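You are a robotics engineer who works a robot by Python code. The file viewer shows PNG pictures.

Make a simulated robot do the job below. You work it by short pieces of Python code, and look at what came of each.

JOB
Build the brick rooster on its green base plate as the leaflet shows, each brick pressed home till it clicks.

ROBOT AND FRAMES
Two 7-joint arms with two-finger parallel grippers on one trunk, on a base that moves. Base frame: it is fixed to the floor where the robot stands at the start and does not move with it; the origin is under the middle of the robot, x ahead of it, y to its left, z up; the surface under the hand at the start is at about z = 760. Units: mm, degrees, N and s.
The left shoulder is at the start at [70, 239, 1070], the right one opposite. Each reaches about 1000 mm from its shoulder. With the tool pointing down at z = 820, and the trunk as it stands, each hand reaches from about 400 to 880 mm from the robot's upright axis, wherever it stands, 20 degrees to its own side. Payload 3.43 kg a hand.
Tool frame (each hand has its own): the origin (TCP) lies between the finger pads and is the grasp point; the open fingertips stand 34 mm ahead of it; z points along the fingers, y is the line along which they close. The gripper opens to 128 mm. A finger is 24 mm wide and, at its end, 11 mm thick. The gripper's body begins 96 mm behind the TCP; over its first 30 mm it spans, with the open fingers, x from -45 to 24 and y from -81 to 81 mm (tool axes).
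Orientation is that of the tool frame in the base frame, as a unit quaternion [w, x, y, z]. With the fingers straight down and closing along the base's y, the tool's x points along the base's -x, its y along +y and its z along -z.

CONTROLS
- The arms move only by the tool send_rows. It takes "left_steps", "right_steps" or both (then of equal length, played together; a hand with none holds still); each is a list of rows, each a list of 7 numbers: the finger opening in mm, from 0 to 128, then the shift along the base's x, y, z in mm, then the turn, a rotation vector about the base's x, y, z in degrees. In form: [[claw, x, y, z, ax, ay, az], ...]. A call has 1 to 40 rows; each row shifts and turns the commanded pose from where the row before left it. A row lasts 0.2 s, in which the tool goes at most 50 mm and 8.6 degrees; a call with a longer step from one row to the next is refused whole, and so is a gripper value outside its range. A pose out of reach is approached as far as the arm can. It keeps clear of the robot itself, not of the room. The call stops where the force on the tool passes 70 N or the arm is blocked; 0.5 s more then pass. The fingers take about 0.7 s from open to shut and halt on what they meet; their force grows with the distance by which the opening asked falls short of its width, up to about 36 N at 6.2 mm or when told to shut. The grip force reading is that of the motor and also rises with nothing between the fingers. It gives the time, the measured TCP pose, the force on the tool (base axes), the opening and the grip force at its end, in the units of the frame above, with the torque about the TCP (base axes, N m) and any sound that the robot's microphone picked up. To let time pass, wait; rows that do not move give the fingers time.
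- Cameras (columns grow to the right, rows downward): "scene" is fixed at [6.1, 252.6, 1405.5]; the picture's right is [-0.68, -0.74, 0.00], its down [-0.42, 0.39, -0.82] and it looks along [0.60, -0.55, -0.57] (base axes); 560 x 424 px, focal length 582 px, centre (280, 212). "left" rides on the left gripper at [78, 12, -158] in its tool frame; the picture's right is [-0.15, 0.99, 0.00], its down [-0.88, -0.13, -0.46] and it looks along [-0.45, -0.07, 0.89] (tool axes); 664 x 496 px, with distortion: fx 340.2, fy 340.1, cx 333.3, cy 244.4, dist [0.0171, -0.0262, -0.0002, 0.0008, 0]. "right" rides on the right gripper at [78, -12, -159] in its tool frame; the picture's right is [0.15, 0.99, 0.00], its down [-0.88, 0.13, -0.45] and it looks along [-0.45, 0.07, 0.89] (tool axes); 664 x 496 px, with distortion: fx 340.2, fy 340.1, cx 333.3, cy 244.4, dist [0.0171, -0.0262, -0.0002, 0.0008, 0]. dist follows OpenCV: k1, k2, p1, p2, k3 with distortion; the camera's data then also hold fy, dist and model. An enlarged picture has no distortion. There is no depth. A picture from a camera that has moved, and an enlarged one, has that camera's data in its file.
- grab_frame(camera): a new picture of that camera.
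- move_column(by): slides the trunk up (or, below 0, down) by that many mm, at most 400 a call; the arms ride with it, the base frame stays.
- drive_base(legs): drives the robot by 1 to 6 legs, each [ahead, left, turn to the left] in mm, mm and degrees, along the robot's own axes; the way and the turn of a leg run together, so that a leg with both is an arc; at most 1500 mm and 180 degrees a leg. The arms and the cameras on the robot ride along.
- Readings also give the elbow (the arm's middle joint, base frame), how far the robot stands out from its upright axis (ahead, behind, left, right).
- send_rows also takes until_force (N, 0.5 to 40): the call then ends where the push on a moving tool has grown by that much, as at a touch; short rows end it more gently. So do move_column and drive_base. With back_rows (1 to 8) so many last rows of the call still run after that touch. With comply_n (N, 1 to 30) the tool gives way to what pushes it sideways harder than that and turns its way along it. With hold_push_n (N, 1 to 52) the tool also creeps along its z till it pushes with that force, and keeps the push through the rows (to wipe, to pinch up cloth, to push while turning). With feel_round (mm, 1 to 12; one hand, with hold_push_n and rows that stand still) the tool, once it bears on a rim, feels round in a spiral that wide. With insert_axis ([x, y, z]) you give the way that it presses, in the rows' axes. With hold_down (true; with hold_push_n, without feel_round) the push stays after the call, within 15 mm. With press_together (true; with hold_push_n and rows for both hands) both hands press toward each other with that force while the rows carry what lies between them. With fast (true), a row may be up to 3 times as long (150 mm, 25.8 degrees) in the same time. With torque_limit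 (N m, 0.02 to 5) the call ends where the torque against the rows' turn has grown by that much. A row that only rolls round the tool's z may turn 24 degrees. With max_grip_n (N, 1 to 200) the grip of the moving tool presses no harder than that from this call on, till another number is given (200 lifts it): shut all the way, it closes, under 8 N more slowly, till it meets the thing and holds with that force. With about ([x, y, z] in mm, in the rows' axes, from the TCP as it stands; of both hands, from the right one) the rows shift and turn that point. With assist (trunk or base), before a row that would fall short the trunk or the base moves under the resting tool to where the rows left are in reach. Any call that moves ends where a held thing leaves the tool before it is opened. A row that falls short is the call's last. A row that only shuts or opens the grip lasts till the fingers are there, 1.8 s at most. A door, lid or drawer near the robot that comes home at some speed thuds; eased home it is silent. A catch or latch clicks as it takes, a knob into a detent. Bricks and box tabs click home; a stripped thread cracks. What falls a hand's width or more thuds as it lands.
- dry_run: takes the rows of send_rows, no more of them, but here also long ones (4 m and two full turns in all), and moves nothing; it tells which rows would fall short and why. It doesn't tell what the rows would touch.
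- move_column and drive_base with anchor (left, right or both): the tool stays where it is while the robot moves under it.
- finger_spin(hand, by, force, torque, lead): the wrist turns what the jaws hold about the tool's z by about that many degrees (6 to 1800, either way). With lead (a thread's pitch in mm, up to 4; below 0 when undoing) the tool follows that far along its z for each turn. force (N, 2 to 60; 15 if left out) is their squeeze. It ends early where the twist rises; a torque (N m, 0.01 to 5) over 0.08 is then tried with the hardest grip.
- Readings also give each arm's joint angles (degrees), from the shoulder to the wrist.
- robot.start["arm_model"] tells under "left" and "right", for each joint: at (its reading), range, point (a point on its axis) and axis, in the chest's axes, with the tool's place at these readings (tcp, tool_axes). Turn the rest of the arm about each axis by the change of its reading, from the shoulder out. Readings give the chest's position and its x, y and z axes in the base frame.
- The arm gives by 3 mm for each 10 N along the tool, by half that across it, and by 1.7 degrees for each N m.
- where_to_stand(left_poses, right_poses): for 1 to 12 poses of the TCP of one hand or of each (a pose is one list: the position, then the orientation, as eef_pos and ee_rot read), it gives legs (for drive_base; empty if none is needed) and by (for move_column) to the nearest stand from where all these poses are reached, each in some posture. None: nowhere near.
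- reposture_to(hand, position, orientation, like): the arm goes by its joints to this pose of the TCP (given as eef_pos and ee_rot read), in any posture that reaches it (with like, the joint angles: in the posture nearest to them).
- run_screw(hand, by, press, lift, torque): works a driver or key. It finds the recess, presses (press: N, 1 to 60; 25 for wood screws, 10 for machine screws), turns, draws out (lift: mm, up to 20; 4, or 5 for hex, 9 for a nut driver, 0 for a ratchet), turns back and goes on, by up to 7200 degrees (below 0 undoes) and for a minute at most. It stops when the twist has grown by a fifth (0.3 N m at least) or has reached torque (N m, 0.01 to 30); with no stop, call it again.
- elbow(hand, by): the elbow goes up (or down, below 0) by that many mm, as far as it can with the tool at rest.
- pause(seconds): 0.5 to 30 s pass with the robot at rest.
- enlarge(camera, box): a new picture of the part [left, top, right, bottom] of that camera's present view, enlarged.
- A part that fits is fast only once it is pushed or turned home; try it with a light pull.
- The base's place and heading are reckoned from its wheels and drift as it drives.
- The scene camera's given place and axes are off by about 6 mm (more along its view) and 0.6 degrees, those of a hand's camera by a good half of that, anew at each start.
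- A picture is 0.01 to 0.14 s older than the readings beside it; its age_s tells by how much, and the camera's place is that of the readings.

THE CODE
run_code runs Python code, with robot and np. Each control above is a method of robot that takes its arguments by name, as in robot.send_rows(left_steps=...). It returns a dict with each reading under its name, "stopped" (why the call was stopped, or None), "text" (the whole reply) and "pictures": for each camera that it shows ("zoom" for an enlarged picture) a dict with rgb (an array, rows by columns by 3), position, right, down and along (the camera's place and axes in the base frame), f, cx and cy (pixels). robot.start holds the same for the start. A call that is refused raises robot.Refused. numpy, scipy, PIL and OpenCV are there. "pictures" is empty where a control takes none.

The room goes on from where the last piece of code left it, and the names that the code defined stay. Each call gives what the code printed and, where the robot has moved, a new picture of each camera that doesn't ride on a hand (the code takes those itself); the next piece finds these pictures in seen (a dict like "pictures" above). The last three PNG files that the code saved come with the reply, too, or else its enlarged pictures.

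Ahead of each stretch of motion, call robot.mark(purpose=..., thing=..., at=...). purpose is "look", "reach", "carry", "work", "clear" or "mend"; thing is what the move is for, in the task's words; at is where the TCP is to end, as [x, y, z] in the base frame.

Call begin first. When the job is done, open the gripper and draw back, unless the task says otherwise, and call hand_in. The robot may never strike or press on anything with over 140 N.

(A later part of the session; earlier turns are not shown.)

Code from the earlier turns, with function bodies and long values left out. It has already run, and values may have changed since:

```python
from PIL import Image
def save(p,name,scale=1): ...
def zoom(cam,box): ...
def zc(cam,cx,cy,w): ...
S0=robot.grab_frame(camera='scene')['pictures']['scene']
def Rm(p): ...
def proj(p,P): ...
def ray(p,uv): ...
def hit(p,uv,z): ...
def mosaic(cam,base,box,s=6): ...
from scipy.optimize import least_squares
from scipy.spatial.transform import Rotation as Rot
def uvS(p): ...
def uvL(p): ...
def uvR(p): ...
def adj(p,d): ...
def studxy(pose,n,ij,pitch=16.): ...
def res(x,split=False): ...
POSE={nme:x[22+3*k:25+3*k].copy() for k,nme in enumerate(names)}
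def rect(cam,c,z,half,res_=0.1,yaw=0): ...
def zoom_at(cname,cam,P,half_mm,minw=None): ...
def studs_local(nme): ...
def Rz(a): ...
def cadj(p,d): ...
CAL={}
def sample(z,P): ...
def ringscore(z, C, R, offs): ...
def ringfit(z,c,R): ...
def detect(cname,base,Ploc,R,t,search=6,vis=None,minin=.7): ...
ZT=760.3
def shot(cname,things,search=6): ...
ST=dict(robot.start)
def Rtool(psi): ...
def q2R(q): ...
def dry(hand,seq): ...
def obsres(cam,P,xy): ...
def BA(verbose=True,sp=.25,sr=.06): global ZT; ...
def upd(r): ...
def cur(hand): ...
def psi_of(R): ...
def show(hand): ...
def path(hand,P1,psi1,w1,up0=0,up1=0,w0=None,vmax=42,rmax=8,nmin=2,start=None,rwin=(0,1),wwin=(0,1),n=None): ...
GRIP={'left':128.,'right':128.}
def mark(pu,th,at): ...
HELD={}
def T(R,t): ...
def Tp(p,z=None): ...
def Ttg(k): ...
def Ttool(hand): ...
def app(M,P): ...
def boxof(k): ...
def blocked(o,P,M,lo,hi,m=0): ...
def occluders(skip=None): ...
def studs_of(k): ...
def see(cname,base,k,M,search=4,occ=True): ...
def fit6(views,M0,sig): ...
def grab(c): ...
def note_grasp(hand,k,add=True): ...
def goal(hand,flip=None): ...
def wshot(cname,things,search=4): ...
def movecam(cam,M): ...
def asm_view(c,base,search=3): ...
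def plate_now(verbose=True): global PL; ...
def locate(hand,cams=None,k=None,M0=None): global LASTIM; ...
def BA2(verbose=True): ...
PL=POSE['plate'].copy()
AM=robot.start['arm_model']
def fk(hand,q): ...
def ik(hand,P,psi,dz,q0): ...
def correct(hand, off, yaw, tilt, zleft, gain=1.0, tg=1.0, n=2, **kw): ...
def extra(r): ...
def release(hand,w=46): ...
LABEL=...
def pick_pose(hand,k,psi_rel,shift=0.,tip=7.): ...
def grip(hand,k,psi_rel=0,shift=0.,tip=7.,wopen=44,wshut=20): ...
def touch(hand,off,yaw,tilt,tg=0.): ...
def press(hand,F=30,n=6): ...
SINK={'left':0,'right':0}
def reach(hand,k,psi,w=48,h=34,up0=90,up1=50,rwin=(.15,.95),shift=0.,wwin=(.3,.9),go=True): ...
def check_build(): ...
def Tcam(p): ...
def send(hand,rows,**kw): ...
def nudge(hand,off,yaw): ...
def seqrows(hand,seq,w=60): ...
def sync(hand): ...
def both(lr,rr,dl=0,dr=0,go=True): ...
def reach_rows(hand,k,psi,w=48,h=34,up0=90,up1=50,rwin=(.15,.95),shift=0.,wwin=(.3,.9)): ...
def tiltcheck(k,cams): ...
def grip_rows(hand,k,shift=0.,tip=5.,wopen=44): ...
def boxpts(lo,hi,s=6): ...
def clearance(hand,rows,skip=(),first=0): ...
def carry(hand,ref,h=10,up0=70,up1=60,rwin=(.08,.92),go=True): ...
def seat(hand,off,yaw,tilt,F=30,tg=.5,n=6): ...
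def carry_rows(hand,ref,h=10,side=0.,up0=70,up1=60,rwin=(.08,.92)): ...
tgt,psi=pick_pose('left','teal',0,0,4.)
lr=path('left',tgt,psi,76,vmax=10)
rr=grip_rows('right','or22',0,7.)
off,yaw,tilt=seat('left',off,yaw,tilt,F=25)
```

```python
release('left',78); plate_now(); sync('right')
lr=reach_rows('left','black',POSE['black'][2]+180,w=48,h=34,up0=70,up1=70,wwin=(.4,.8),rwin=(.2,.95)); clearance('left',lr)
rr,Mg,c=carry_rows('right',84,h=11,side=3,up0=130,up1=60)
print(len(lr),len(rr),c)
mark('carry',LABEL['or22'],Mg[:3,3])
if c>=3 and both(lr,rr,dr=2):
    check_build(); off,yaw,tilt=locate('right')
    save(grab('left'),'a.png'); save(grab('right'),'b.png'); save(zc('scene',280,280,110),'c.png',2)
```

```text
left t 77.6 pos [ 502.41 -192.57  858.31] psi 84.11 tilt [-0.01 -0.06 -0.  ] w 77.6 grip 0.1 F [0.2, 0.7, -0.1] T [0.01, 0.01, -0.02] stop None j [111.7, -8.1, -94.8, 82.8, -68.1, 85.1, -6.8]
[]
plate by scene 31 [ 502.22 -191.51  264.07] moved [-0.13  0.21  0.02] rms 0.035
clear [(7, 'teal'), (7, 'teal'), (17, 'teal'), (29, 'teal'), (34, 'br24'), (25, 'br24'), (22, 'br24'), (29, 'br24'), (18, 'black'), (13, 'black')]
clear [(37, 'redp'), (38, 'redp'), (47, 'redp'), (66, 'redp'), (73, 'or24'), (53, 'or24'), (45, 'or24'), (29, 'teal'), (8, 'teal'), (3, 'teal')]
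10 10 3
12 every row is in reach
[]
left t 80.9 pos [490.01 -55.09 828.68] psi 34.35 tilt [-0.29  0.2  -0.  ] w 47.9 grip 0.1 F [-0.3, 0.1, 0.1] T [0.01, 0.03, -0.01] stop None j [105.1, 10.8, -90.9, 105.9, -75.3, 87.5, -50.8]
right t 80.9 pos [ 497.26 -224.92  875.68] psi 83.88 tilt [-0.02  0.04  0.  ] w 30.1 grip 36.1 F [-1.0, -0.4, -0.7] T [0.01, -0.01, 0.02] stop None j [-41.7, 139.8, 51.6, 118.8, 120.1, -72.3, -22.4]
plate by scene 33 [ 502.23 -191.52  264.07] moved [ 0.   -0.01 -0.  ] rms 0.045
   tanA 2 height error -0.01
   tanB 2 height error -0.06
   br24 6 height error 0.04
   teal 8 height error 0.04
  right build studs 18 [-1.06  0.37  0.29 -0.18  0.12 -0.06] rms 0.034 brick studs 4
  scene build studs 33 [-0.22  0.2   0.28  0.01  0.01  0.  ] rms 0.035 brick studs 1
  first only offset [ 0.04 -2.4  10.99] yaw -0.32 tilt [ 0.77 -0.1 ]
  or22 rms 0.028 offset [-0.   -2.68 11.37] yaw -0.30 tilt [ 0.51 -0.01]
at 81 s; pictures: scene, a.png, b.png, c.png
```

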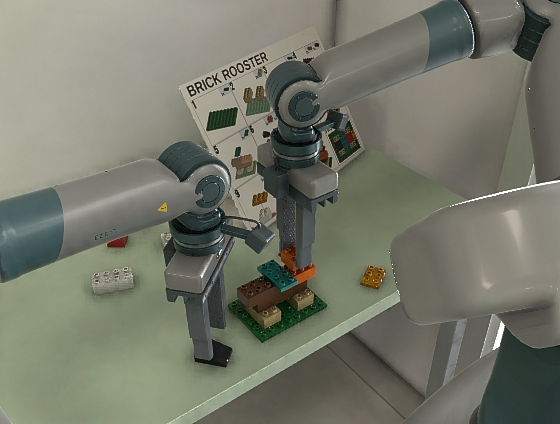

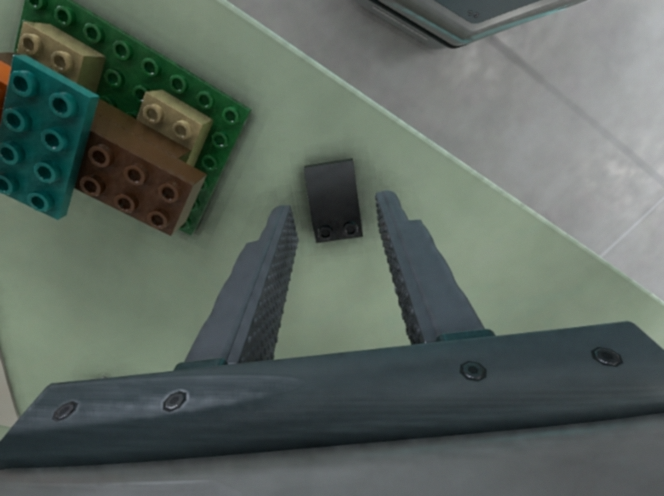

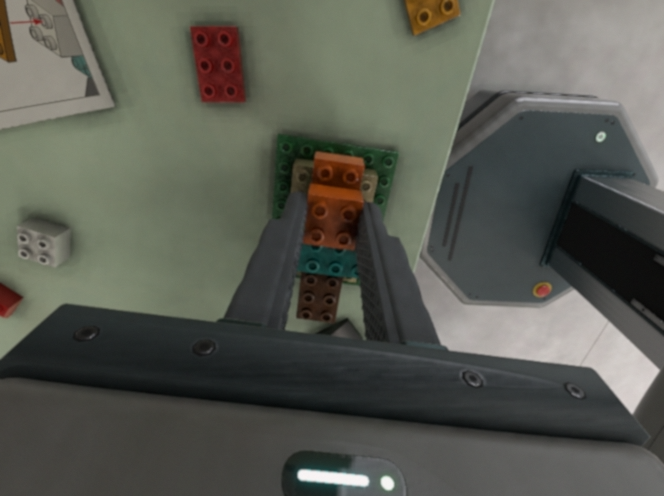

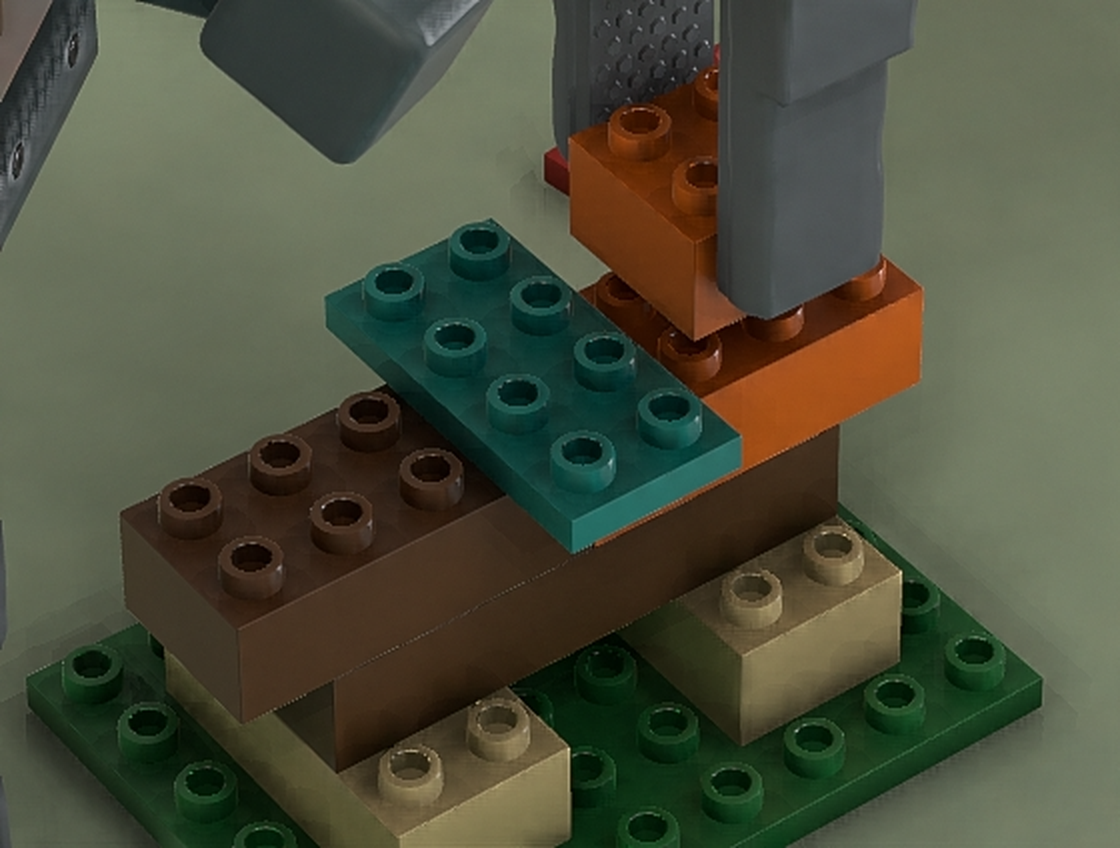

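```python
def touch_abut(hand,off,yaw,tilt,sgn):
    k,G=HELD[hand]; mark('work',LABEL[k],goal(hand)[:3,3]); g=GRIP[hand]
    u=Rz(PL[2])@[sgn,0,0]; r=np.array([0,0,-yaw]); lever=cur(hand)[1]@G[:3,3]
    d=np.array([-off[0],-off[1],0])-np.cross(np.radians(r),lever)+1.8*u; d[2]=5.6-off[2]
    rows=[[g,*map(float,d/2),*map(float,r/2)]]*2+[[g,*map(float,-1.8*u),0,0,0],[g,0,0,0,0,0,0]]+[[g,0,0,-1.7,0,0,0]]*3
    r=send(hand,rows,until_force=4); extra(r); plate_now(); return locate(hand)
def finish(hand,off,yaw,tilt,F=25,n=6,tol=.6):
    if np.hypot(*off[:2])<tol and off[2]<4.0:
        (off,yaw,tilt),ck=press(hand,F,n); print('CLICK',ck)
    return off,yaw,tilt
off,yaw,tilt=touch_abut('right',off,yaw,tilt,+1)
off,yaw,tilt=finish('right',off,yaw,tilt)
save(zc('scene',280,280,110),'c.png',2)
```

```text
right t 82.9 pos [ 499.09 -222.79  868.66] psi 84.45 tilt [ 0.11  0.07 -0.  ] w 30.1 grip 35.8 F [0.0, 0.4, 1.4] T [-0.02, 0.03, -0.03] stop stopped in row 7 (right hand): the force on the tool changed by as much as was asked; the commanded pose now lies on the row's line, as far along as the tool got j [-42.4, 140.2, 51.3, 119.0, 119.6, -71.4, -22.5]
["stopped in row 7 (right hand): the force on the tool changed by as much as was asked; the commanded pose now lies on the row's line, as far along as the tool got"]
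plate by scene 33 [ 502.22 -191.51  264.07] moved [-0.01  0.01 -0.  ] rms 0.045
  right build studs 18 [ 0.03  0.07  0.73 -0.11 -0.02  0.03] rms 0.033 brick studs 4
  scene build studs 33 [-0.23  0.21  0.3   0.01  0.01  0.  ] rms 0.041 brick studs 1
  first only offset [0.84 0.12 3.72] yaw 0.17 tilt [0.86 0.02]
  or22 rms 0.020 offset [ 0.86 -0.07  4.01] yaw 0.16 tilt [ 0.71 -0.02]
at 83 s; pictures: scene, c.png
```

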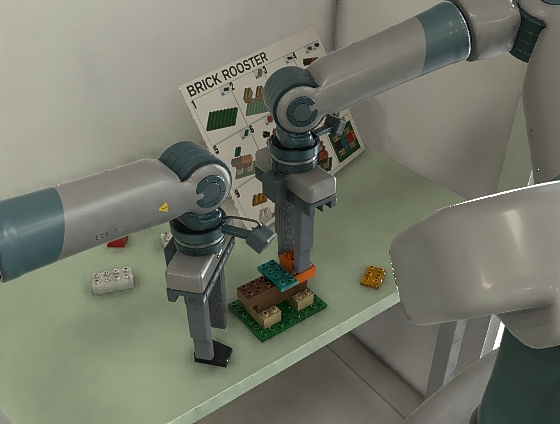

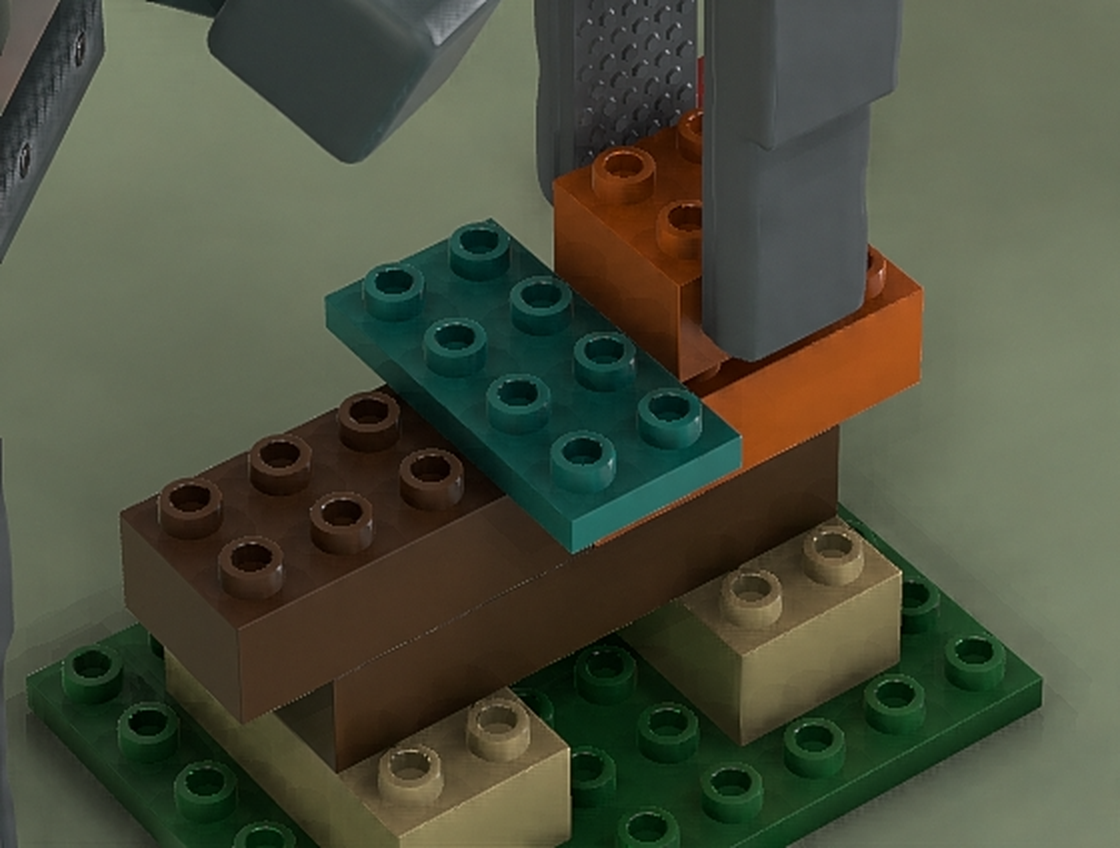

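```python
off,yaw,tilt=nudge('right',off,yaw)
off,yaw,tilt=finish('right',off,yaw,tilt)
save(zc('scene',280,280,110),'c.png',2)
```

```text
right t 84.1 pos [ 496.61 -222.99  867.61] psi 84.42 tilt [ 0.08  0.01 -0.  ] w 30.1 grip 35.7 F [0.3, 0.7, 3.6] T [-0.07, -0.06, 0.0] stop None j [-42.5, 140.2, 51.3, 119.2, 119.3, -71.1, -22.2]
[]
plate by scene 33 [ 502.58 -191.55  264.28] moved [ 0.36 -0.04  0.21] rms 0.046
  right build studs 18 [-2.04 -0.61  0.45 -0.12  0.09 -0.  ] rms 0.031 brick studs 4
  scene build studs 33 [-0.27  0.25  0.35  0.   -0.01  0.02] rms 0.039 brick studs 1
  first only offset [-0.04  0.7   2.75] yaw -0.10 tilt [ 0.8  -0.18]
  or22 rms 0.025 offset [0.01 0.43 3.19] yaw -0.13 tilt [ 0.61 -0.29]
right t 85.6 pos [ 496.63 -222.41  865.54] psi 84.45 tilt [-0.04 -0.08 -0.  ] w 30.1 grip 35.4 F [-3.0, -2.8, 26.1] T [-0.05, 0.22, 0.27] stop None j [-42.8, 140.3, 50.9, 119.3, 118.8, -70.6, -22.1]
['heard: click']
plate by scene 32 [ 502.57 -191.52  264.26] moved [-0.01  0.03 -0.01] rms 0.05
  right build studs 18 [-2.01 -0.15  1.69 -0.16  0.17  0.05] rms 0.035 brick studs 4
  scene build studs 33 [-0.26  0.23  0.33  0.   -0.01  0.02] rms 0.040 brick studs 1
  first only offset [-0.04  0.63 -0.38] yaw -0.07 tilt [ 0.72 -0.27]
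  or22 rms 0.026 offset [-0.06  0.46 -0.14] yaw -0.06 tilt [ 0.57 -0.23]
CLICK True
at 86 s; pictures: scene, c.png
```

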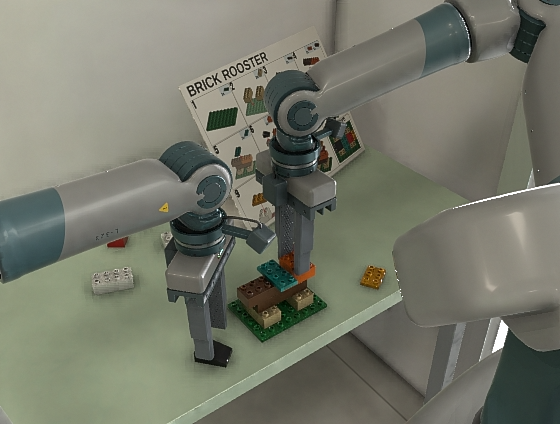

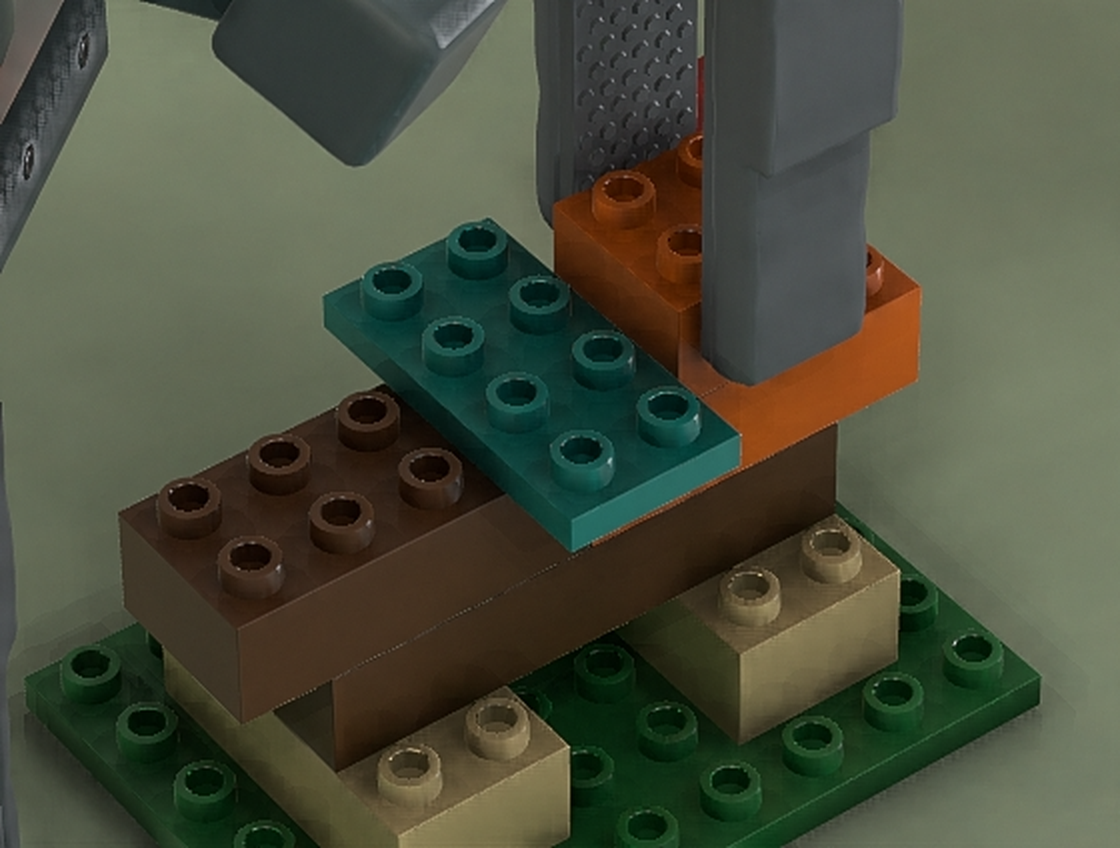

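```python
release('right',44); plate_now(); sync('left')
rr=reach_rows('right','redp',POSE['redp'][2]-180,w=48,h=24,up0=70,up1=90,shift=-8); c=clearance('right',rr)
lr=grip_rows('left','black',0,3.); clearance('left',lr)
mark('reach','red 2x3 plate (right hand) and black slope brick (left hand)',[*POSE['black'][:2],ZT+37])
lr=lr+[[44,0,0,0,0,0,0]]*2+[[20,0,0,0,0,0,0]]*3
if both(lr,rr,dl=max(0,len(rr)-len(lr))):
    check_build(); im=note_grasp('left','black'); Image.fromarray(im).save('a.png')
    print(pick_pose('right','redp',0,-8,3.)); save(grab('right'),'b.png')
    rows,Mg,c=carry_rows('left',84,h=11,side=-3,up0=150,up1=50); print(len(rows),c,robot.dry_run(left_steps=rows+[[20,0,0,-25,0,0,0]])['text'])
```

```text
right t 87.2 pos [ 498.02 -223.36  864.73] psi 84.48 tilt [ 0.02  0.02 -0.  ] w 44.3 grip 0.0 F [-0.4, 0.2, 0.1] T [0.0, 0.01, 0.0] stop None j [-42.5, 140.3, 50.9, 119.4, 119.0, -70.7, -22.2]
[]
plate by scene 36 [ 504.06 -192.39  264.27] moved [ 1.48 -0.87  0.01] rms 0.043
clear [(3, 'or22'), (5, 'or22'), (21, 'or22'), (20, 'or22'), (29, 'or24'), (25, 'redp'), (15, 'redp')]
pick black 2 [ 0.23  0.61  0.31 -0.03 -0.02  0.06] 0.011
clear [(6, 'black'), (6, 'black')]
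7 every row is in reach
[]
left t 89.1 pos [488.97 -55.98 796.8 ] psi 34.84 tilt [-0.03  0.47  0.  ] w 30.7 grip 36.0 F [0.0, 0.3, 0.0] T [-0.01, -0.03, -0.02] stop None j [102.6, 10.4, -92.7, 106.9, -78.2, 85.8, -49.2]
right t 89.1 pos [ 580.35 -295.01  816.74] psi 91.75 tilt [ 0.07  0.17 -0.  ] w 48.3 grip 0.1 F [-0.4, 0.4, 0.8] T [-0.02, -0.02, 0.03] stop None j [-51.1, 136.8, 48.3, 105.3, 113.9, -72.0, -43.6]
plate by scene 35 [ 504.06 -192.39  264.28] moved [0.01 0.   0.01] rms 0.046
   tanA 2 height error -0.02
   tanB 2 height error -0.0
   br24 6 height error 0.04
   teal 6 height error -0.01
   or22 4 height error -0.12
grasp black 2 [ 0.18 -0.64  0.03 -0.01 -0.    0.51] 0.019
 free [-0.03 -0.76  0.46 -0.25 -0.17  0.35]
 in tool [-0.77 -0.14 36.36]
pick redp 6 [-1.45  0.6  -0.14 -0.03 -0.    0.02] 0.008
(array([ 581.58247963, -296.23619279,  797.41120732]), np.float64(92.18633759902157))
clear [(42, 'plate'), (43, 'br24'), (41, 'br24'), (35, 'br24'), (36, 'br24'), (44, 'br24'), (27, 'teal'), (8, 'teal'), (3, 'teal')]
9 3 every row is in reach
at 89 s; pictures: scene, a.png, b.png
```

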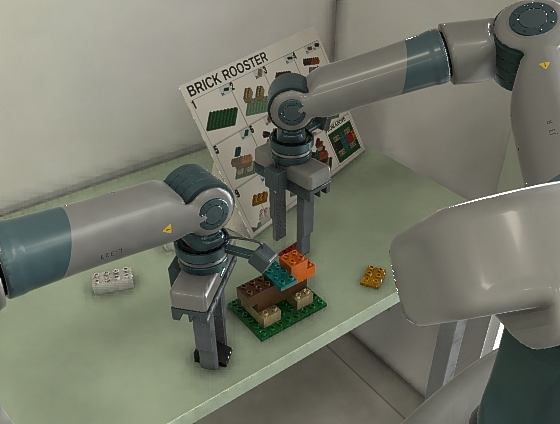

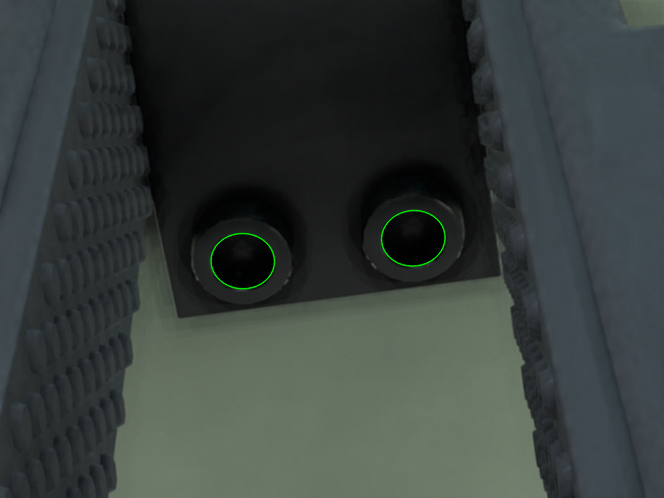

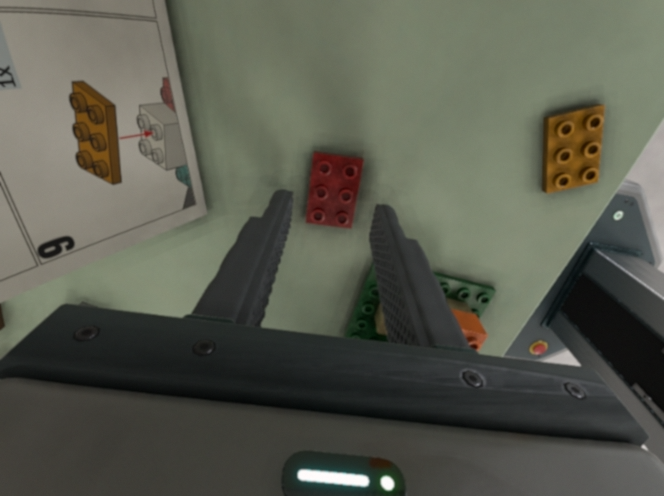

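```python
rr=grip_rows('right','redp',-8,3.5)
mark('carry',LABEL['black'],Mg[:3,3])
if both(rows,rr):
    plate_now(); off,yaw,tilt=locate('left')
    save(grab('left'),'a.png'); save(zc('scene',272,280,110),'c.png',2)
```

```text
pick redp 6 [-1.45  0.59 -0.1  -0.03  0.    0.02] 0.007
9 every row is in reach
[]
left t 91.3 pos [ 508.91 -148.64  872.14] psi 83.62 tilt [ 0.32 -0.3   0.  ] w 30.7 grip 35.7 F [0.4, 0.1, 0.2] T [0.07, 0.0, 0.0] stop None j [112.1, -2.5, -93.7, 88.0, -68.3, 86.7, -7.1]
right t 91.3 pos [ 582.51 -295.82  798.55] psi 92.29 tilt [ 0.12 -0.4   0.  ] w 44.4 grip 0.0 F [0.4, -0.6, -0.1] T [0.0, -0.01, -0.02] stop None j [-52.5, 136.7, 47.6, 106.0, 112.1, -69.7, -43.3]
plate by scene 28 [ 504.05 -192.37  264.28] moved [-0.01  0.01  0.  ] rms 0.049
  left build studs 27 [ 1.01 -0.47  1.76 -0.24  0.19  0.2 ] rms 0.086 brick studs 2
  scene build studs 28 [-0.1   0.1   0.13 -0.03  0.   -0.02] rms 0.036 brick studs 2
  first only offset [ 0.23  4.63 10.79] yaw -0.59 tilt [ 0.7  -0.54]
  black rms 0.014 offset [ 0.22  4.75 10.57] yaw -0.35 tilt [ 0.73 -0.3 ]
at 91 s; pictures: scene, a.png, c.png
```

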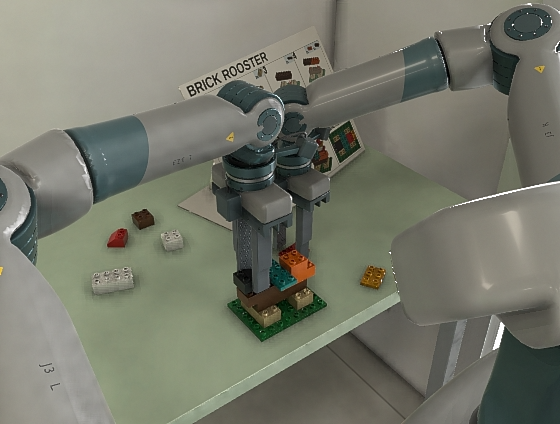

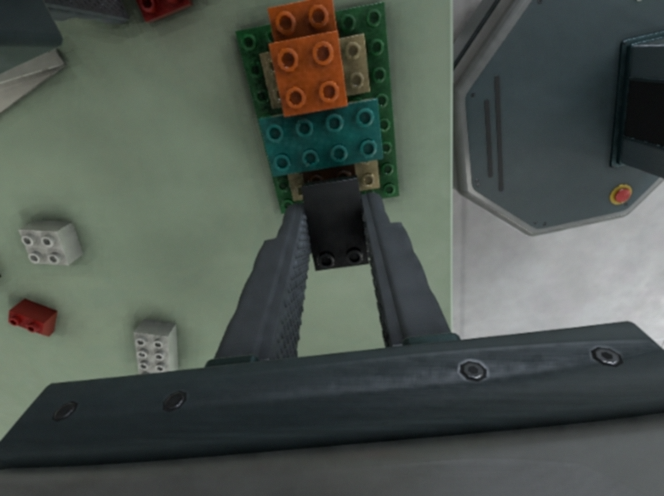

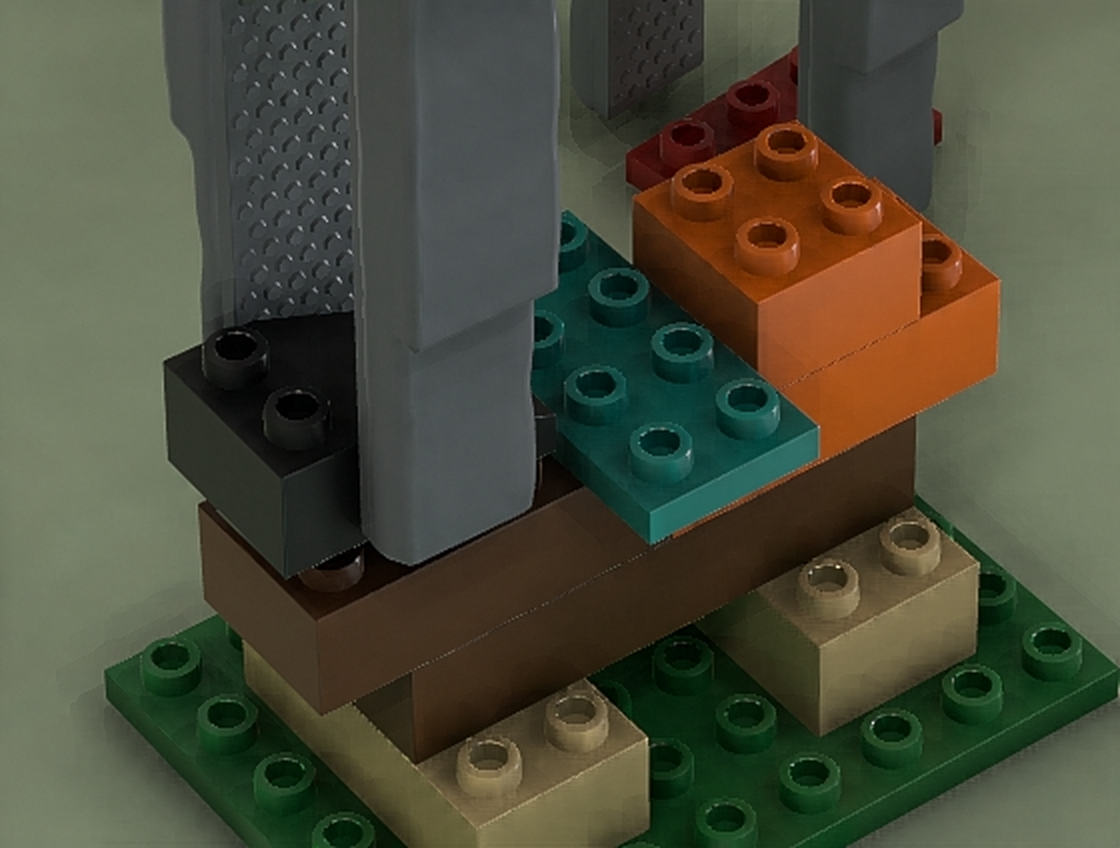

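```python
def touch_abut(hand,off,yaw,tilt,sgn,tg=.5):
    k,G=HELD[hand]; mark('work',LABEL[k],goal(hand)[:3,3]); g=GRIP[hand]
    u=Rz(PL[2])@[sgn,0,0]; r=np.array([-tilt[0]*tg,-tilt[1]*tg,-yaw]); lever=cur(hand)[1]@G[:3,3]
    d=np.array([-off[0],-off[1],0])-np.cross(np.radians(r),lever)+1.8*u; d[2]=5.6-off[2]
    rows=[[g,*map(float,d/2),*map(float,r/2)]]*2+[[g,*map(float,-1.8*u),0,0,0],[g,0,0,0,0,0,0]]+[[g,0,0,-1.7,0,0,0]]*3
    r=send(hand,rows,until_force=4); extra(r); plate_now(); return locate(hand)
off,yaw,tilt=touch_abut('left',off,yaw,tilt,-1)
off,yaw,tilt=finish('left',off,yaw,tilt,F=28)
save(zc('scene',272,280,110),'c.png',2)
```

```text
left t 92.9 pos [ 508.29 -154.84  863.93] psi 84.12 tilt [-0.18 -0.2  -0.  ] w 30.7 grip 36.0 F [0.0, 0.8, 3.7] T [-0.02, 0.0, 0.0] stop None j [111.5, -3.0, -93.9, 87.9, -68.9, 85.8, -6.4]
[]
plate by scene 27 [ 503.82 -193.13  264.31] moved [-0.23 -0.76  0.04] rms 0.044
  left build studs 25 [ 0.8  -1.37  0.64 -0.24  0.23  0.26] rms 0.086 brick studs 2
  scene build studs 27 [-0.08  0.07  0.08 -0.04  0.02 -0.05] rms 0.038 brick studs 2
  first only offset [ 0.12 -0.12  3.57] yaw -0.18 tilt [ 0.2  -0.47]
  black rms 0.027 offset [ 0.14 -0.07  3.43] yaw 0.07 tilt [ 0.21 -0.36]
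left t 94.3 pos [ 509.07 -153.97  859.63] psi 84.20 tilt [-0.35 -0.24 -0.  ] w 30.7 grip 35.8 F [0.4, 1.4, 27.6] T [0.05, 0.19, -0.02] stop None j [111.0, -3.0, -94.1, 87.8, -69.2, 85.6, -6.5]
['heard: click']
plate by scene 28 [ 503.78 -193.13  264.28] moved [-0.04 -0.   -0.03] rms 0.047
  left build studs 25 [ 1.74 -0.59 -0.16 -0.23  0.16  0.32] rms 0.084 brick studs 2
  scene build studs 28 [-0.02  0.02  0.02 -0.04  0.01 -0.01] rms 0.045 brick studs 2
  first only offset [ 0.17  0.07 -0.25] yaw -0.14 tilt [ 0.03 -0.52]
  black rms 0.009 offset [ 0.12 -0.02 -0.08] yaw 0.06 tilt [ 0.05 -0.32]
CLICK True
at 94 s; pictures: scene, c.png
```

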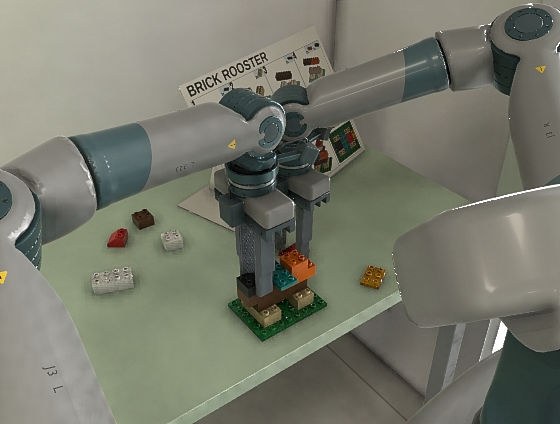

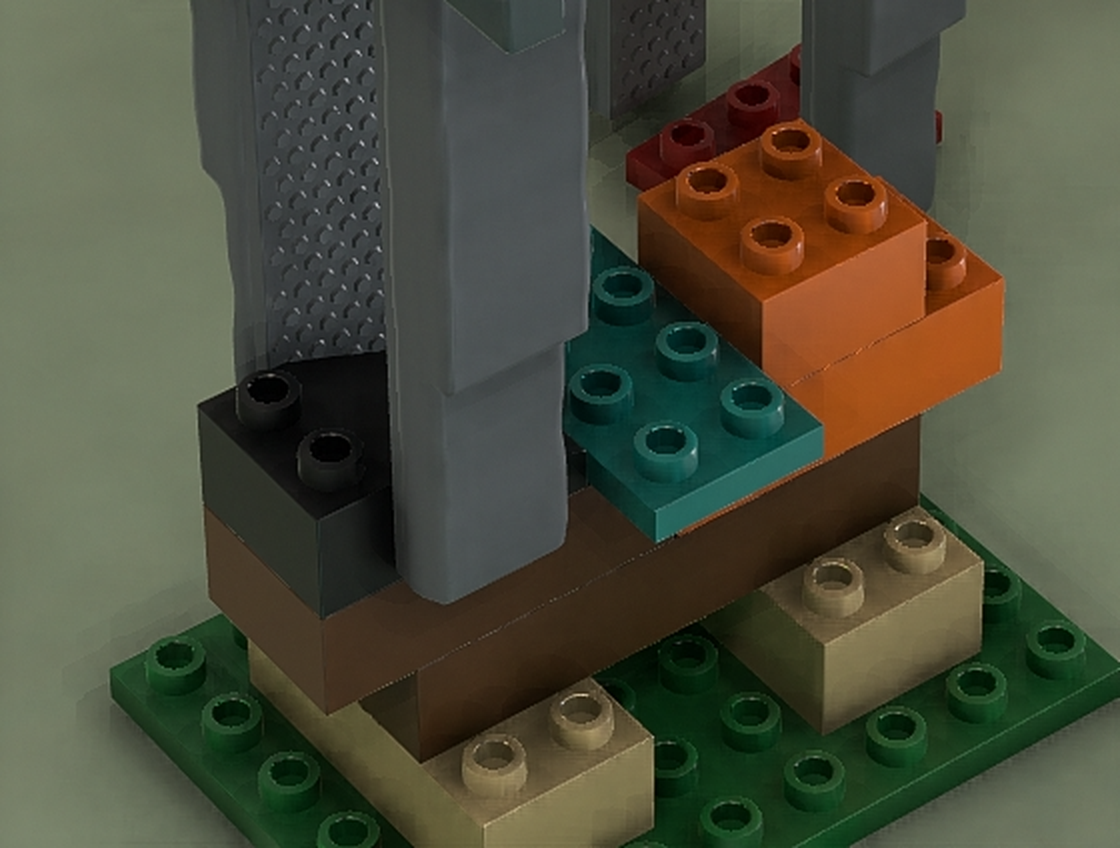

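```python
sync('left'); sync('right'); print(ST['chest position'])
CH=np.array(ST['chest position'])
def ik2(hand,P,psi,sh,q0):
    rg=np.array(AM[hand]['range']); mid=rg.mean(1); half=(rg[:,1]-rg[:,0])/2; P=np.array(P)-CH-sh
    def f(q):
        M=fk(hand,q); marg=half-np.abs(q-mid)
        return np.r_[M[:3,3]-P,Rot.from_matrix(M[:3,:3]@Rtool(psi).T).as_rotvec(degrees=True)*3,.1*np.exp(-marg/5)]
    s=least_squares(f,q0); return s.x.round(),(half-np.abs(s.x-mid)).min().round(1),np.linalg.norm(s.fun[:3]).round(1)
for P,psi in(((753,-160,799),72),((753,-160,860),72),((828,-90,797),47),((828,-90,860),47),((500,-225,890),84),((500,-225,930),84)):
    print(P,'L',ik2('left',P,psi,np.zeros(3),np.array(ST['left_joint angles'])),'R',ik2('right',P,psi,np.zeros(3),np.array(ST['right_joint angles'])))
Z=[44,0,0,0,0,0,0]
for nm,sq in(('wh',[(509,-154,910,84),(753,-160,880,72),(753,-160,830,72),(753,-160,799,72),(753,-160,900,72),(500,-225,930,84),(500,-225,875,84)]),('reds',[(509,-154,910,84),(828,-90,880,47),(828,-90,830,47),(828,-90,797,47),(828,-90,900,47),(500,-225,960,84),(500,-225,900,84)])):
    lr=[Z]+seqrows('left',sq,44); rr=seqrows('right',[(500,-500,900,84)],44)+[Z]*len(sq)
    print(nm,'L',robot.dry_run(left_steps=lr,right_steps=rr)['text'])
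    rr=[Z,Z]+seqrows('right',[(560,-260,930,84)]+sq[1:],44); lr=seqrows('left',[(509,-154,930,84),(550,150,950,84)],44)+[Z]*len(sq)
    print(nm,'R',robot.dry_run(left_steps=lr,right_steps=rr)['text'])
```

```text
[2.2, -0.9, 957.8]
(753, -160, 799) L (array([ 96., -26., -83.,  10., -94.,  91., -72.]), np.float64(-2.8), np.float64(10.0)) R (array([-77., 161.,  74.,  61., 107., -86., -32.]), np.float64(-13.7), np.float64(0.1))
(753, -160, 860) L (array([102., -25., -94.,  10., -80.,  93., -72.]), np.float64(-2.5), np.float64(12.9)) R (array([-75., 161.,  82.,  58., 104., -95., -33.]), np.float64(-14.3), np.float64(0.1))
(828, -90, 797) L (array([  97.,  -19., -110.,   10.,  -67.,   83., -104.]), np.float64(3.7), np.float64(22.2)) R (array([-84., 172.,  87.,  41.,  95., -88., -14.]), np.float64(-25.4), np.float64(13.3))
(828, -90, 860) L (array([ 102.,  -19., -114.,   10.,  -61.,   86., -105.]), np.float64(3.8), np.float64(24.9)) R (array([-80., 173.,  90.,  39.,  95., -92., -15.]), np.float64(-25.7), np.float64(15.6))
(500, -225, 890) L (array([111., -13., -90.,  73., -69.,  91.,  -9.]), np.float64(9.5), np.float64(0.0)) R (array([-52., 136.,  66., 117., 116., -83., -19.]), np.float64(11.5), np.float64(0.0))
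(500, -225, 930) L (array([116., -14., -90.,  69., -64.,  93., -12.]), np.float64(9.1), np.float64(0.0)) R (array([-51., 136.,  71., 114., 119., -89., -20.]), np.float64(11.5), np.float64(0.0))
wh L left hand would fall short: row 3, 4, 5, 6, 7 (row 3: joint 2 at its end (1 is at the shoulder); short by 39.0 mm and 2.0 degrees; another posture of the arm reaches the last pose; with assist the robot looks for a place from which the rows are in reach)
wh R right hand would fall short: row 4, 5, 6, 7, 8 (row 4: joint 1, 2 at its end (1 is at the shoulder); short by 114.0 mm and 6.0 degrees; the last pose is in reach with the trunk moved by -150.0 mm; with assist the robot looks for a place from which the rows are in reach)
reds L left hand would fall short: row 3, 4, 5, 6, 7 (row 3: the arm is stretched; short by 88.0 mm and 10.0 degrees; another posture of the arm reaches the last pose; with assist the robot looks for a place from which the rows are in reach)
reds R right hand would fall short: row 4, 5, 6, 7, 8 (row 4: joint 1, 2 at its end (1 is at the shoulder); short by 219.0 mm and 25.0 degrees; the last pose is in reach with the trunk moved by -150.0 mm; with assist the robot looks for a place from which the rows are in reach)
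at 94 s; pictures: scene
```

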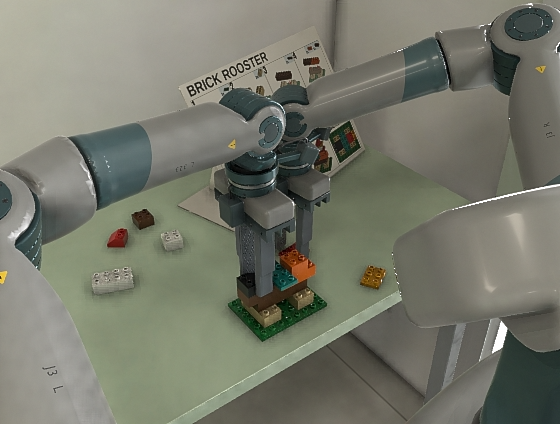

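```python
def pose7(P,psi):
    q=Rot.from_matrix(Rtool(psi)).as_quat(); return [*map(float,P),float(q[3]),float(q[0]),float(q[1]),float(q[2])]
LP=[((753,-160,799),72),((753,-160,880),72),((828,-90,797),47),((828,-90,880),47),((500,-225,880),84),((500,-225,950),84)]
RP=[((500,-225,865),84),((500,-225,930),84),((447,-350,795),114)]
print(robot.where_to_stand(left_poses=[pose7(*a) for a in LP],right_poses=[pose7(*a) for a in RP])['text'])
for sh in([60,0,0],[80,0,0],[100,0,0],[80,-30,0],[60,-50,0]):
    print(sh,'L',[ik2('left',P,ps,np.array(sh),np.array(ST['left_joint angles']))[1:] for P,ps in LP])
    print('     R',[ik2('right',P,ps,np.array(sh),np.array(ST['right_joint angles']))[1:] for P,ps in RP])
Sc=cadj(S0,CAL['scene']); print('table edge',hit(Sc,[[165,422],[300,346],[512,226]],ZT).round())
print(ST['stands out'])
save(zc('scene',400,340,220),'a.png',2); save(grab('left'),'b.png'); save(grab('right'),'c.png')
```

```text
legs: [[150.0, -225.0, 0.0], [0.0, 0.0, -15.0]]
by: 0.0
[60, 0, 0] L [(np.float64(7.1), np.float64(0.0)), (np.float64(3.5), np.float64(0.0)), (np.float64(2.0), np.float64(3.2)), (np.float64(2.3), np.float64(7.6)), (np.float64(10.1), np.float64(0.0)), (np.float64(10.0), np.float64(0.0))]
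     R [(np.float64(14.3), np.float64(0.0)), (np.float64(14.7), np.float64(0.0)), (np.float64(5.9), np.float64(0.0))]
[80, 0, 0] L [(np.float64(10.2), np.float64(0.0)), (np.float64(7.9), np.float64(0.0)), (np.float64(9.2), np.float64(0.0)), (np.float64(1.7), np.float64(1.4)), (np.float64(10.0), np.float64(0.0)), (np.float64(10.1), np.float64(0.0))]
     R [(np.float64(11.9), np.float64(0.0)), (np.float64(15.7), np.float64(0.0)), (np.float64(2.7), np.float64(0.0))]
[100, 0, 0] L [(np.float64(12.4), np.float64(0.0)), (np.float64(10.7), np.float64(0.0)), (np.float64(14.2), np.float64(0.0)), (np.float64(10.8), np.float64(0.0)), (np.float64(9.7), np.float64(0.0)), (np.float64(10.1), np.float64(0.0))]
     R [(np.float64(8.6), np.float64(0.0)), (np.float64(14.0), np.float64(0.0)), (np.float64(-0.4), np.float64(0.0))]
[80, -30, 0] L [(np.float64(15.2), np.float64(0.0)), (np.float64(13.3), np.float64(0.0)), (np.float64(15.5), np.float64(0.0)), (np.float64(11.4), np.float64(0.0)), (np.float64(14.0), np.float64(0.0)), (np.float64(14.2), np.float64(0.0))]
     R [(np.float64(11.4), np.float64(0.0)), (np.float64(11.9), np.float64(0.0)), (np.float64(1.2), np.float64(0.0))]
[60, -50, 0] L [(np.float64(16.1), np.float64(0.0)), (np.float64(13.9), np.float64(0.0)), (np.float64(14.0), np.float64(0.0)), (np.float64(5.2), np.float64(0.7)), (np.float64(16.9), np.float64(0.0)), (np.float64(16.9), np.float64(0.0))]
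     R [(np.float64(8.3), np.float64(0.0)), (np.float64(8.6), np.float64(0.0)), (np.float64(3.7), np.float64(0.0))]
table edge [[ 444.   58.  760.]
 [ 419. -162.  760.]
 [ 363. -668.  760.]]
[649.0, 299.0, 301.0, 604.0]
at 94 s; pictures: scene, a.png, b.png, c.png
```

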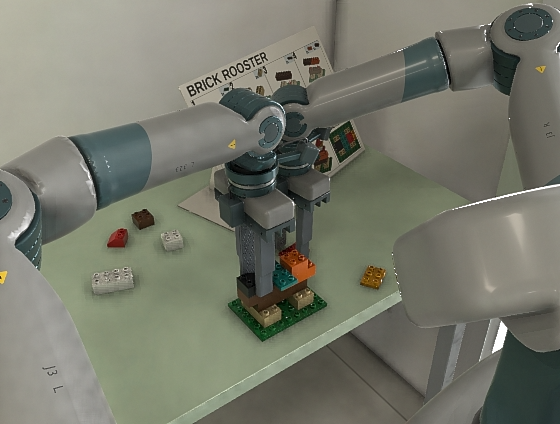

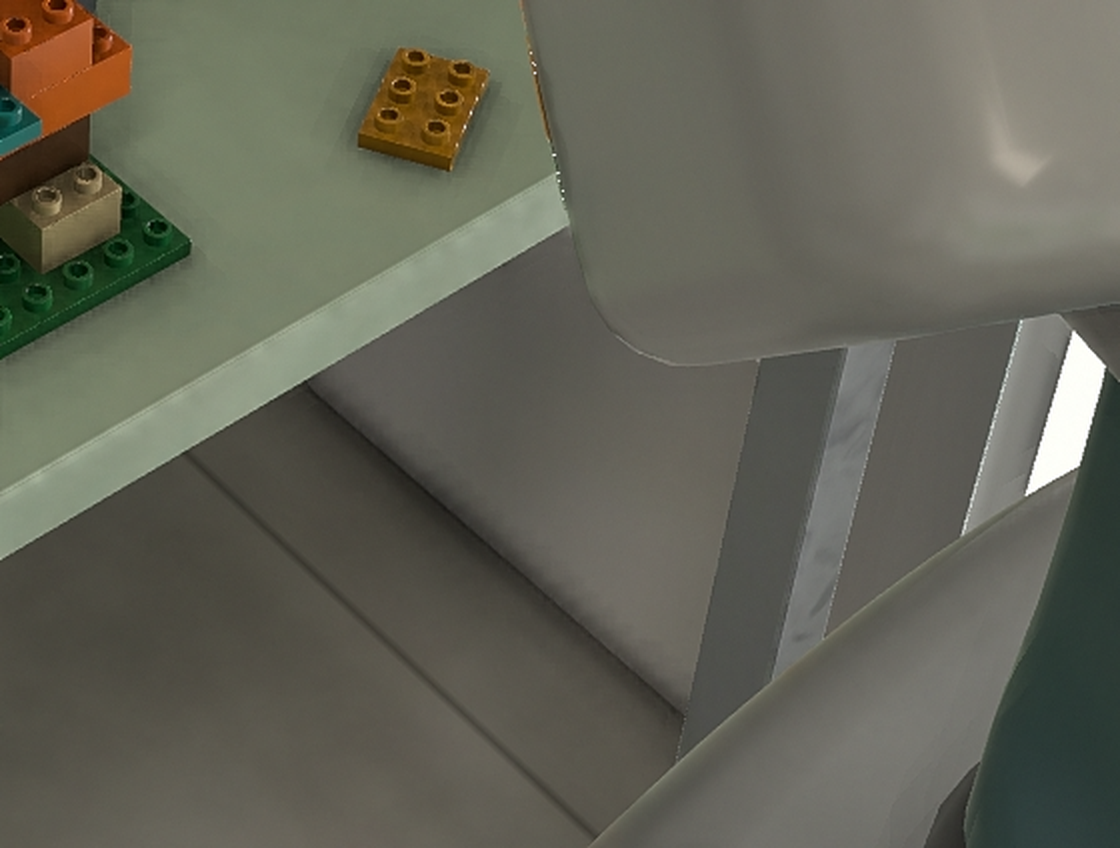

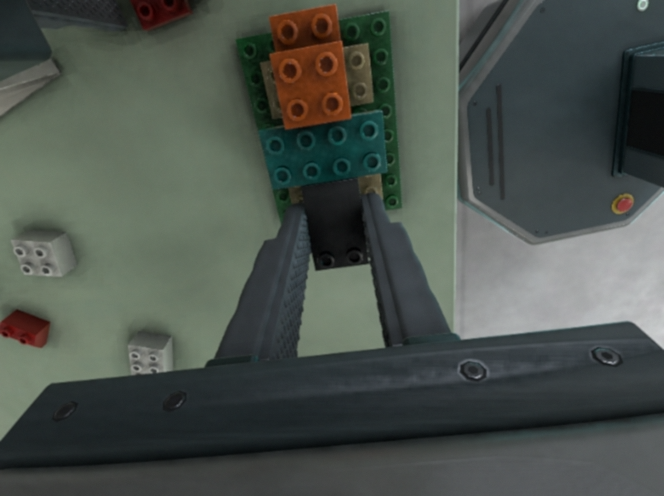

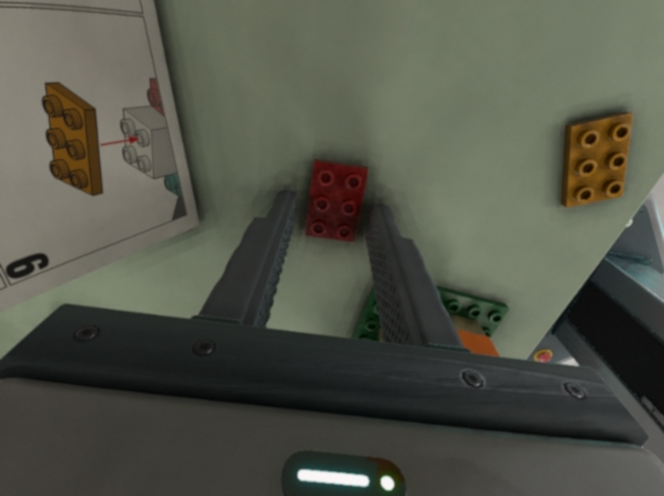

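```python
DRV=np.array([80.,-55.,0])
print([ik2('left',P,ps,DRV,np.array(ST['left_joint angles']))[1:] for P,ps in LP],[ik2('right',P,ps,DRV,np.array(ST['right_joint angles']))[1:] for P,ps in RP])
release('left',46); plate_now()
wait=np.array([*POSE['wh22'][:2],ZT+34+50])-DRV
lr=path('left',wait,POSE['wh22'][2]-180,48,up0=70,up1=30,rwin=(.2,1)); lr[0][3]+=SINK['left']; c=clearance('left',lr)
t=robot.dry_run(left_steps=lr)['text']; print(t)
if t.startswith('every'):
    mark('reach',LABEL['wh22'],wait); r=send('left',lr); extra(r); SINK['left']=0
    check_build(); sync('right')
    tgt,psi=pick_pose('right','redp',0,-8,1.); d=tgt-cur('right')[0]; print(d)
    mark('reach',LABEL['redp'],tgt)
    r=send('right',[[44,float(d[0]),float(d[1]),-1.5,0,0,0]]+[[44,0,0,-1.5,0,0,0]]*3+[[44,0,0,.4,0,0,0]],until_force=3,back_rows=1); extra(r)
    r=send('right',[[20,0,0,0,0,0,0]]); Image.fromarray(note_grasp('right','redp')).save('a.png')
    rows,Mg,c=carry_rows('right',84,h=11,up0=160,up1=40); print(len(rows),c,robot.dry_run(right_steps=rows+[[20,0,0,-25,0,0,0]])['text'])
    save(zc('scene',280,280,110),'c.png',2)
```

```text
[(np.float64(19.0), np.float64(0.0)), (np.float64(17.2), np.float64(0.0)), (np.float64(19.6), np.float64(0.0)), (np.float64(16.3), np.float64(0.0)), (np.float64(17.4), np.float64(0.0)), (np.float64(17.6), np.float64(0.0))] [(np.float64(8.2), np.float64(0.0)), (np.float64(8.6), np.float64(0.0)), (np.float64(0.2), np.float64(0.0))]
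left t 95.8 pos [ 508.45 -155.07  860.06] psi 84.09 tilt [-0.19 -0.03 -0.  ] w 45.7 grip 0.2 F [-0.3, 0.1, 0.3] T [-0.02, 0.03, -0.01] stop None j [111.2, -2.9, -93.9, 88.0, -69.1, 85.7, -6.3]
[]
plate by scene 28 [ 503.58 -193.03  264.29] moved [-0.2   0.11  0.01] rms 0.046
clear [(6, 'black'), (0, 'black'), (13, 'black'), (22, 'black'), (56, 'black'), (58, 'wh22'), (50, 'wh22')]
every row is in reach
left t 97.7 pos [ 674.08 -104.47  845.04] psi 71.95 tilt [ 0.1  -0.18  0.  ] w 47.6 grip 0.2 F [-0.4, -0.5, 0.2] T [0.03, 0.01, -0.02] stop None j [104.5, -3.6, -95.4, 59.2, -74.9, 91.8, -45.5]
[]
plate by scene 30 [ 503.58 -193.03  264.29] moved [ 0. -0.  0.] rms 0.051
   tanA 2 height error -0.04
   tanB 2 height error -0.07
   teal 5 height error 0.06
   or22 4 height error -0.09
   black 2 height error -0.0
pick redp 6 [-0.1   1.02  1.02  0.17  0.09 -0.03] 0.02
[-0.33787675 -0.26684112 -3.74879268]
right t 98.9 pos [ 582.14 -296.95  793.75] psi 92.29 tilt [ 0.18 -0.34  0.  ] w 44.5 grip 0.0 F [-0.1, 1.6, 0.8] T [0.03, 0.03, -0.03] stop None j [-52.8, 136.6, 47.3, 106.3, 111.6, -69.2, -43.1]
[]
right t 99.5 pos [ 582.13 -296.58  792.93] psi 92.27 tilt [ 0.2  -0.18  0.  ] w 31.0 grip 35.6 F [0.6, 0.3, 0.9] T [0.03, -0.02, 0.02] stop None j [-52.9, 136.6, 47.3, 106.2, 111.8, -69.3, -43.2]
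grasp redp 6 [-0.02  0.41  0.16  0.19  0.01 -0.23] 0.036
 free [-0.02  0.37  0.26  0.57  0.05 -0.24]
 in tool [ 7.94 -0.76 32.33]
clear [(26, 'plate'), (26, 'plate'), (43, 'plate'), (39, 'or22'), (33, 'or22'), (33, 'or22'), (14, 'or22'), (5, 'or22')]
8 5 every row is in reach
at 100 s; pictures: scene, a.png, c.png
```

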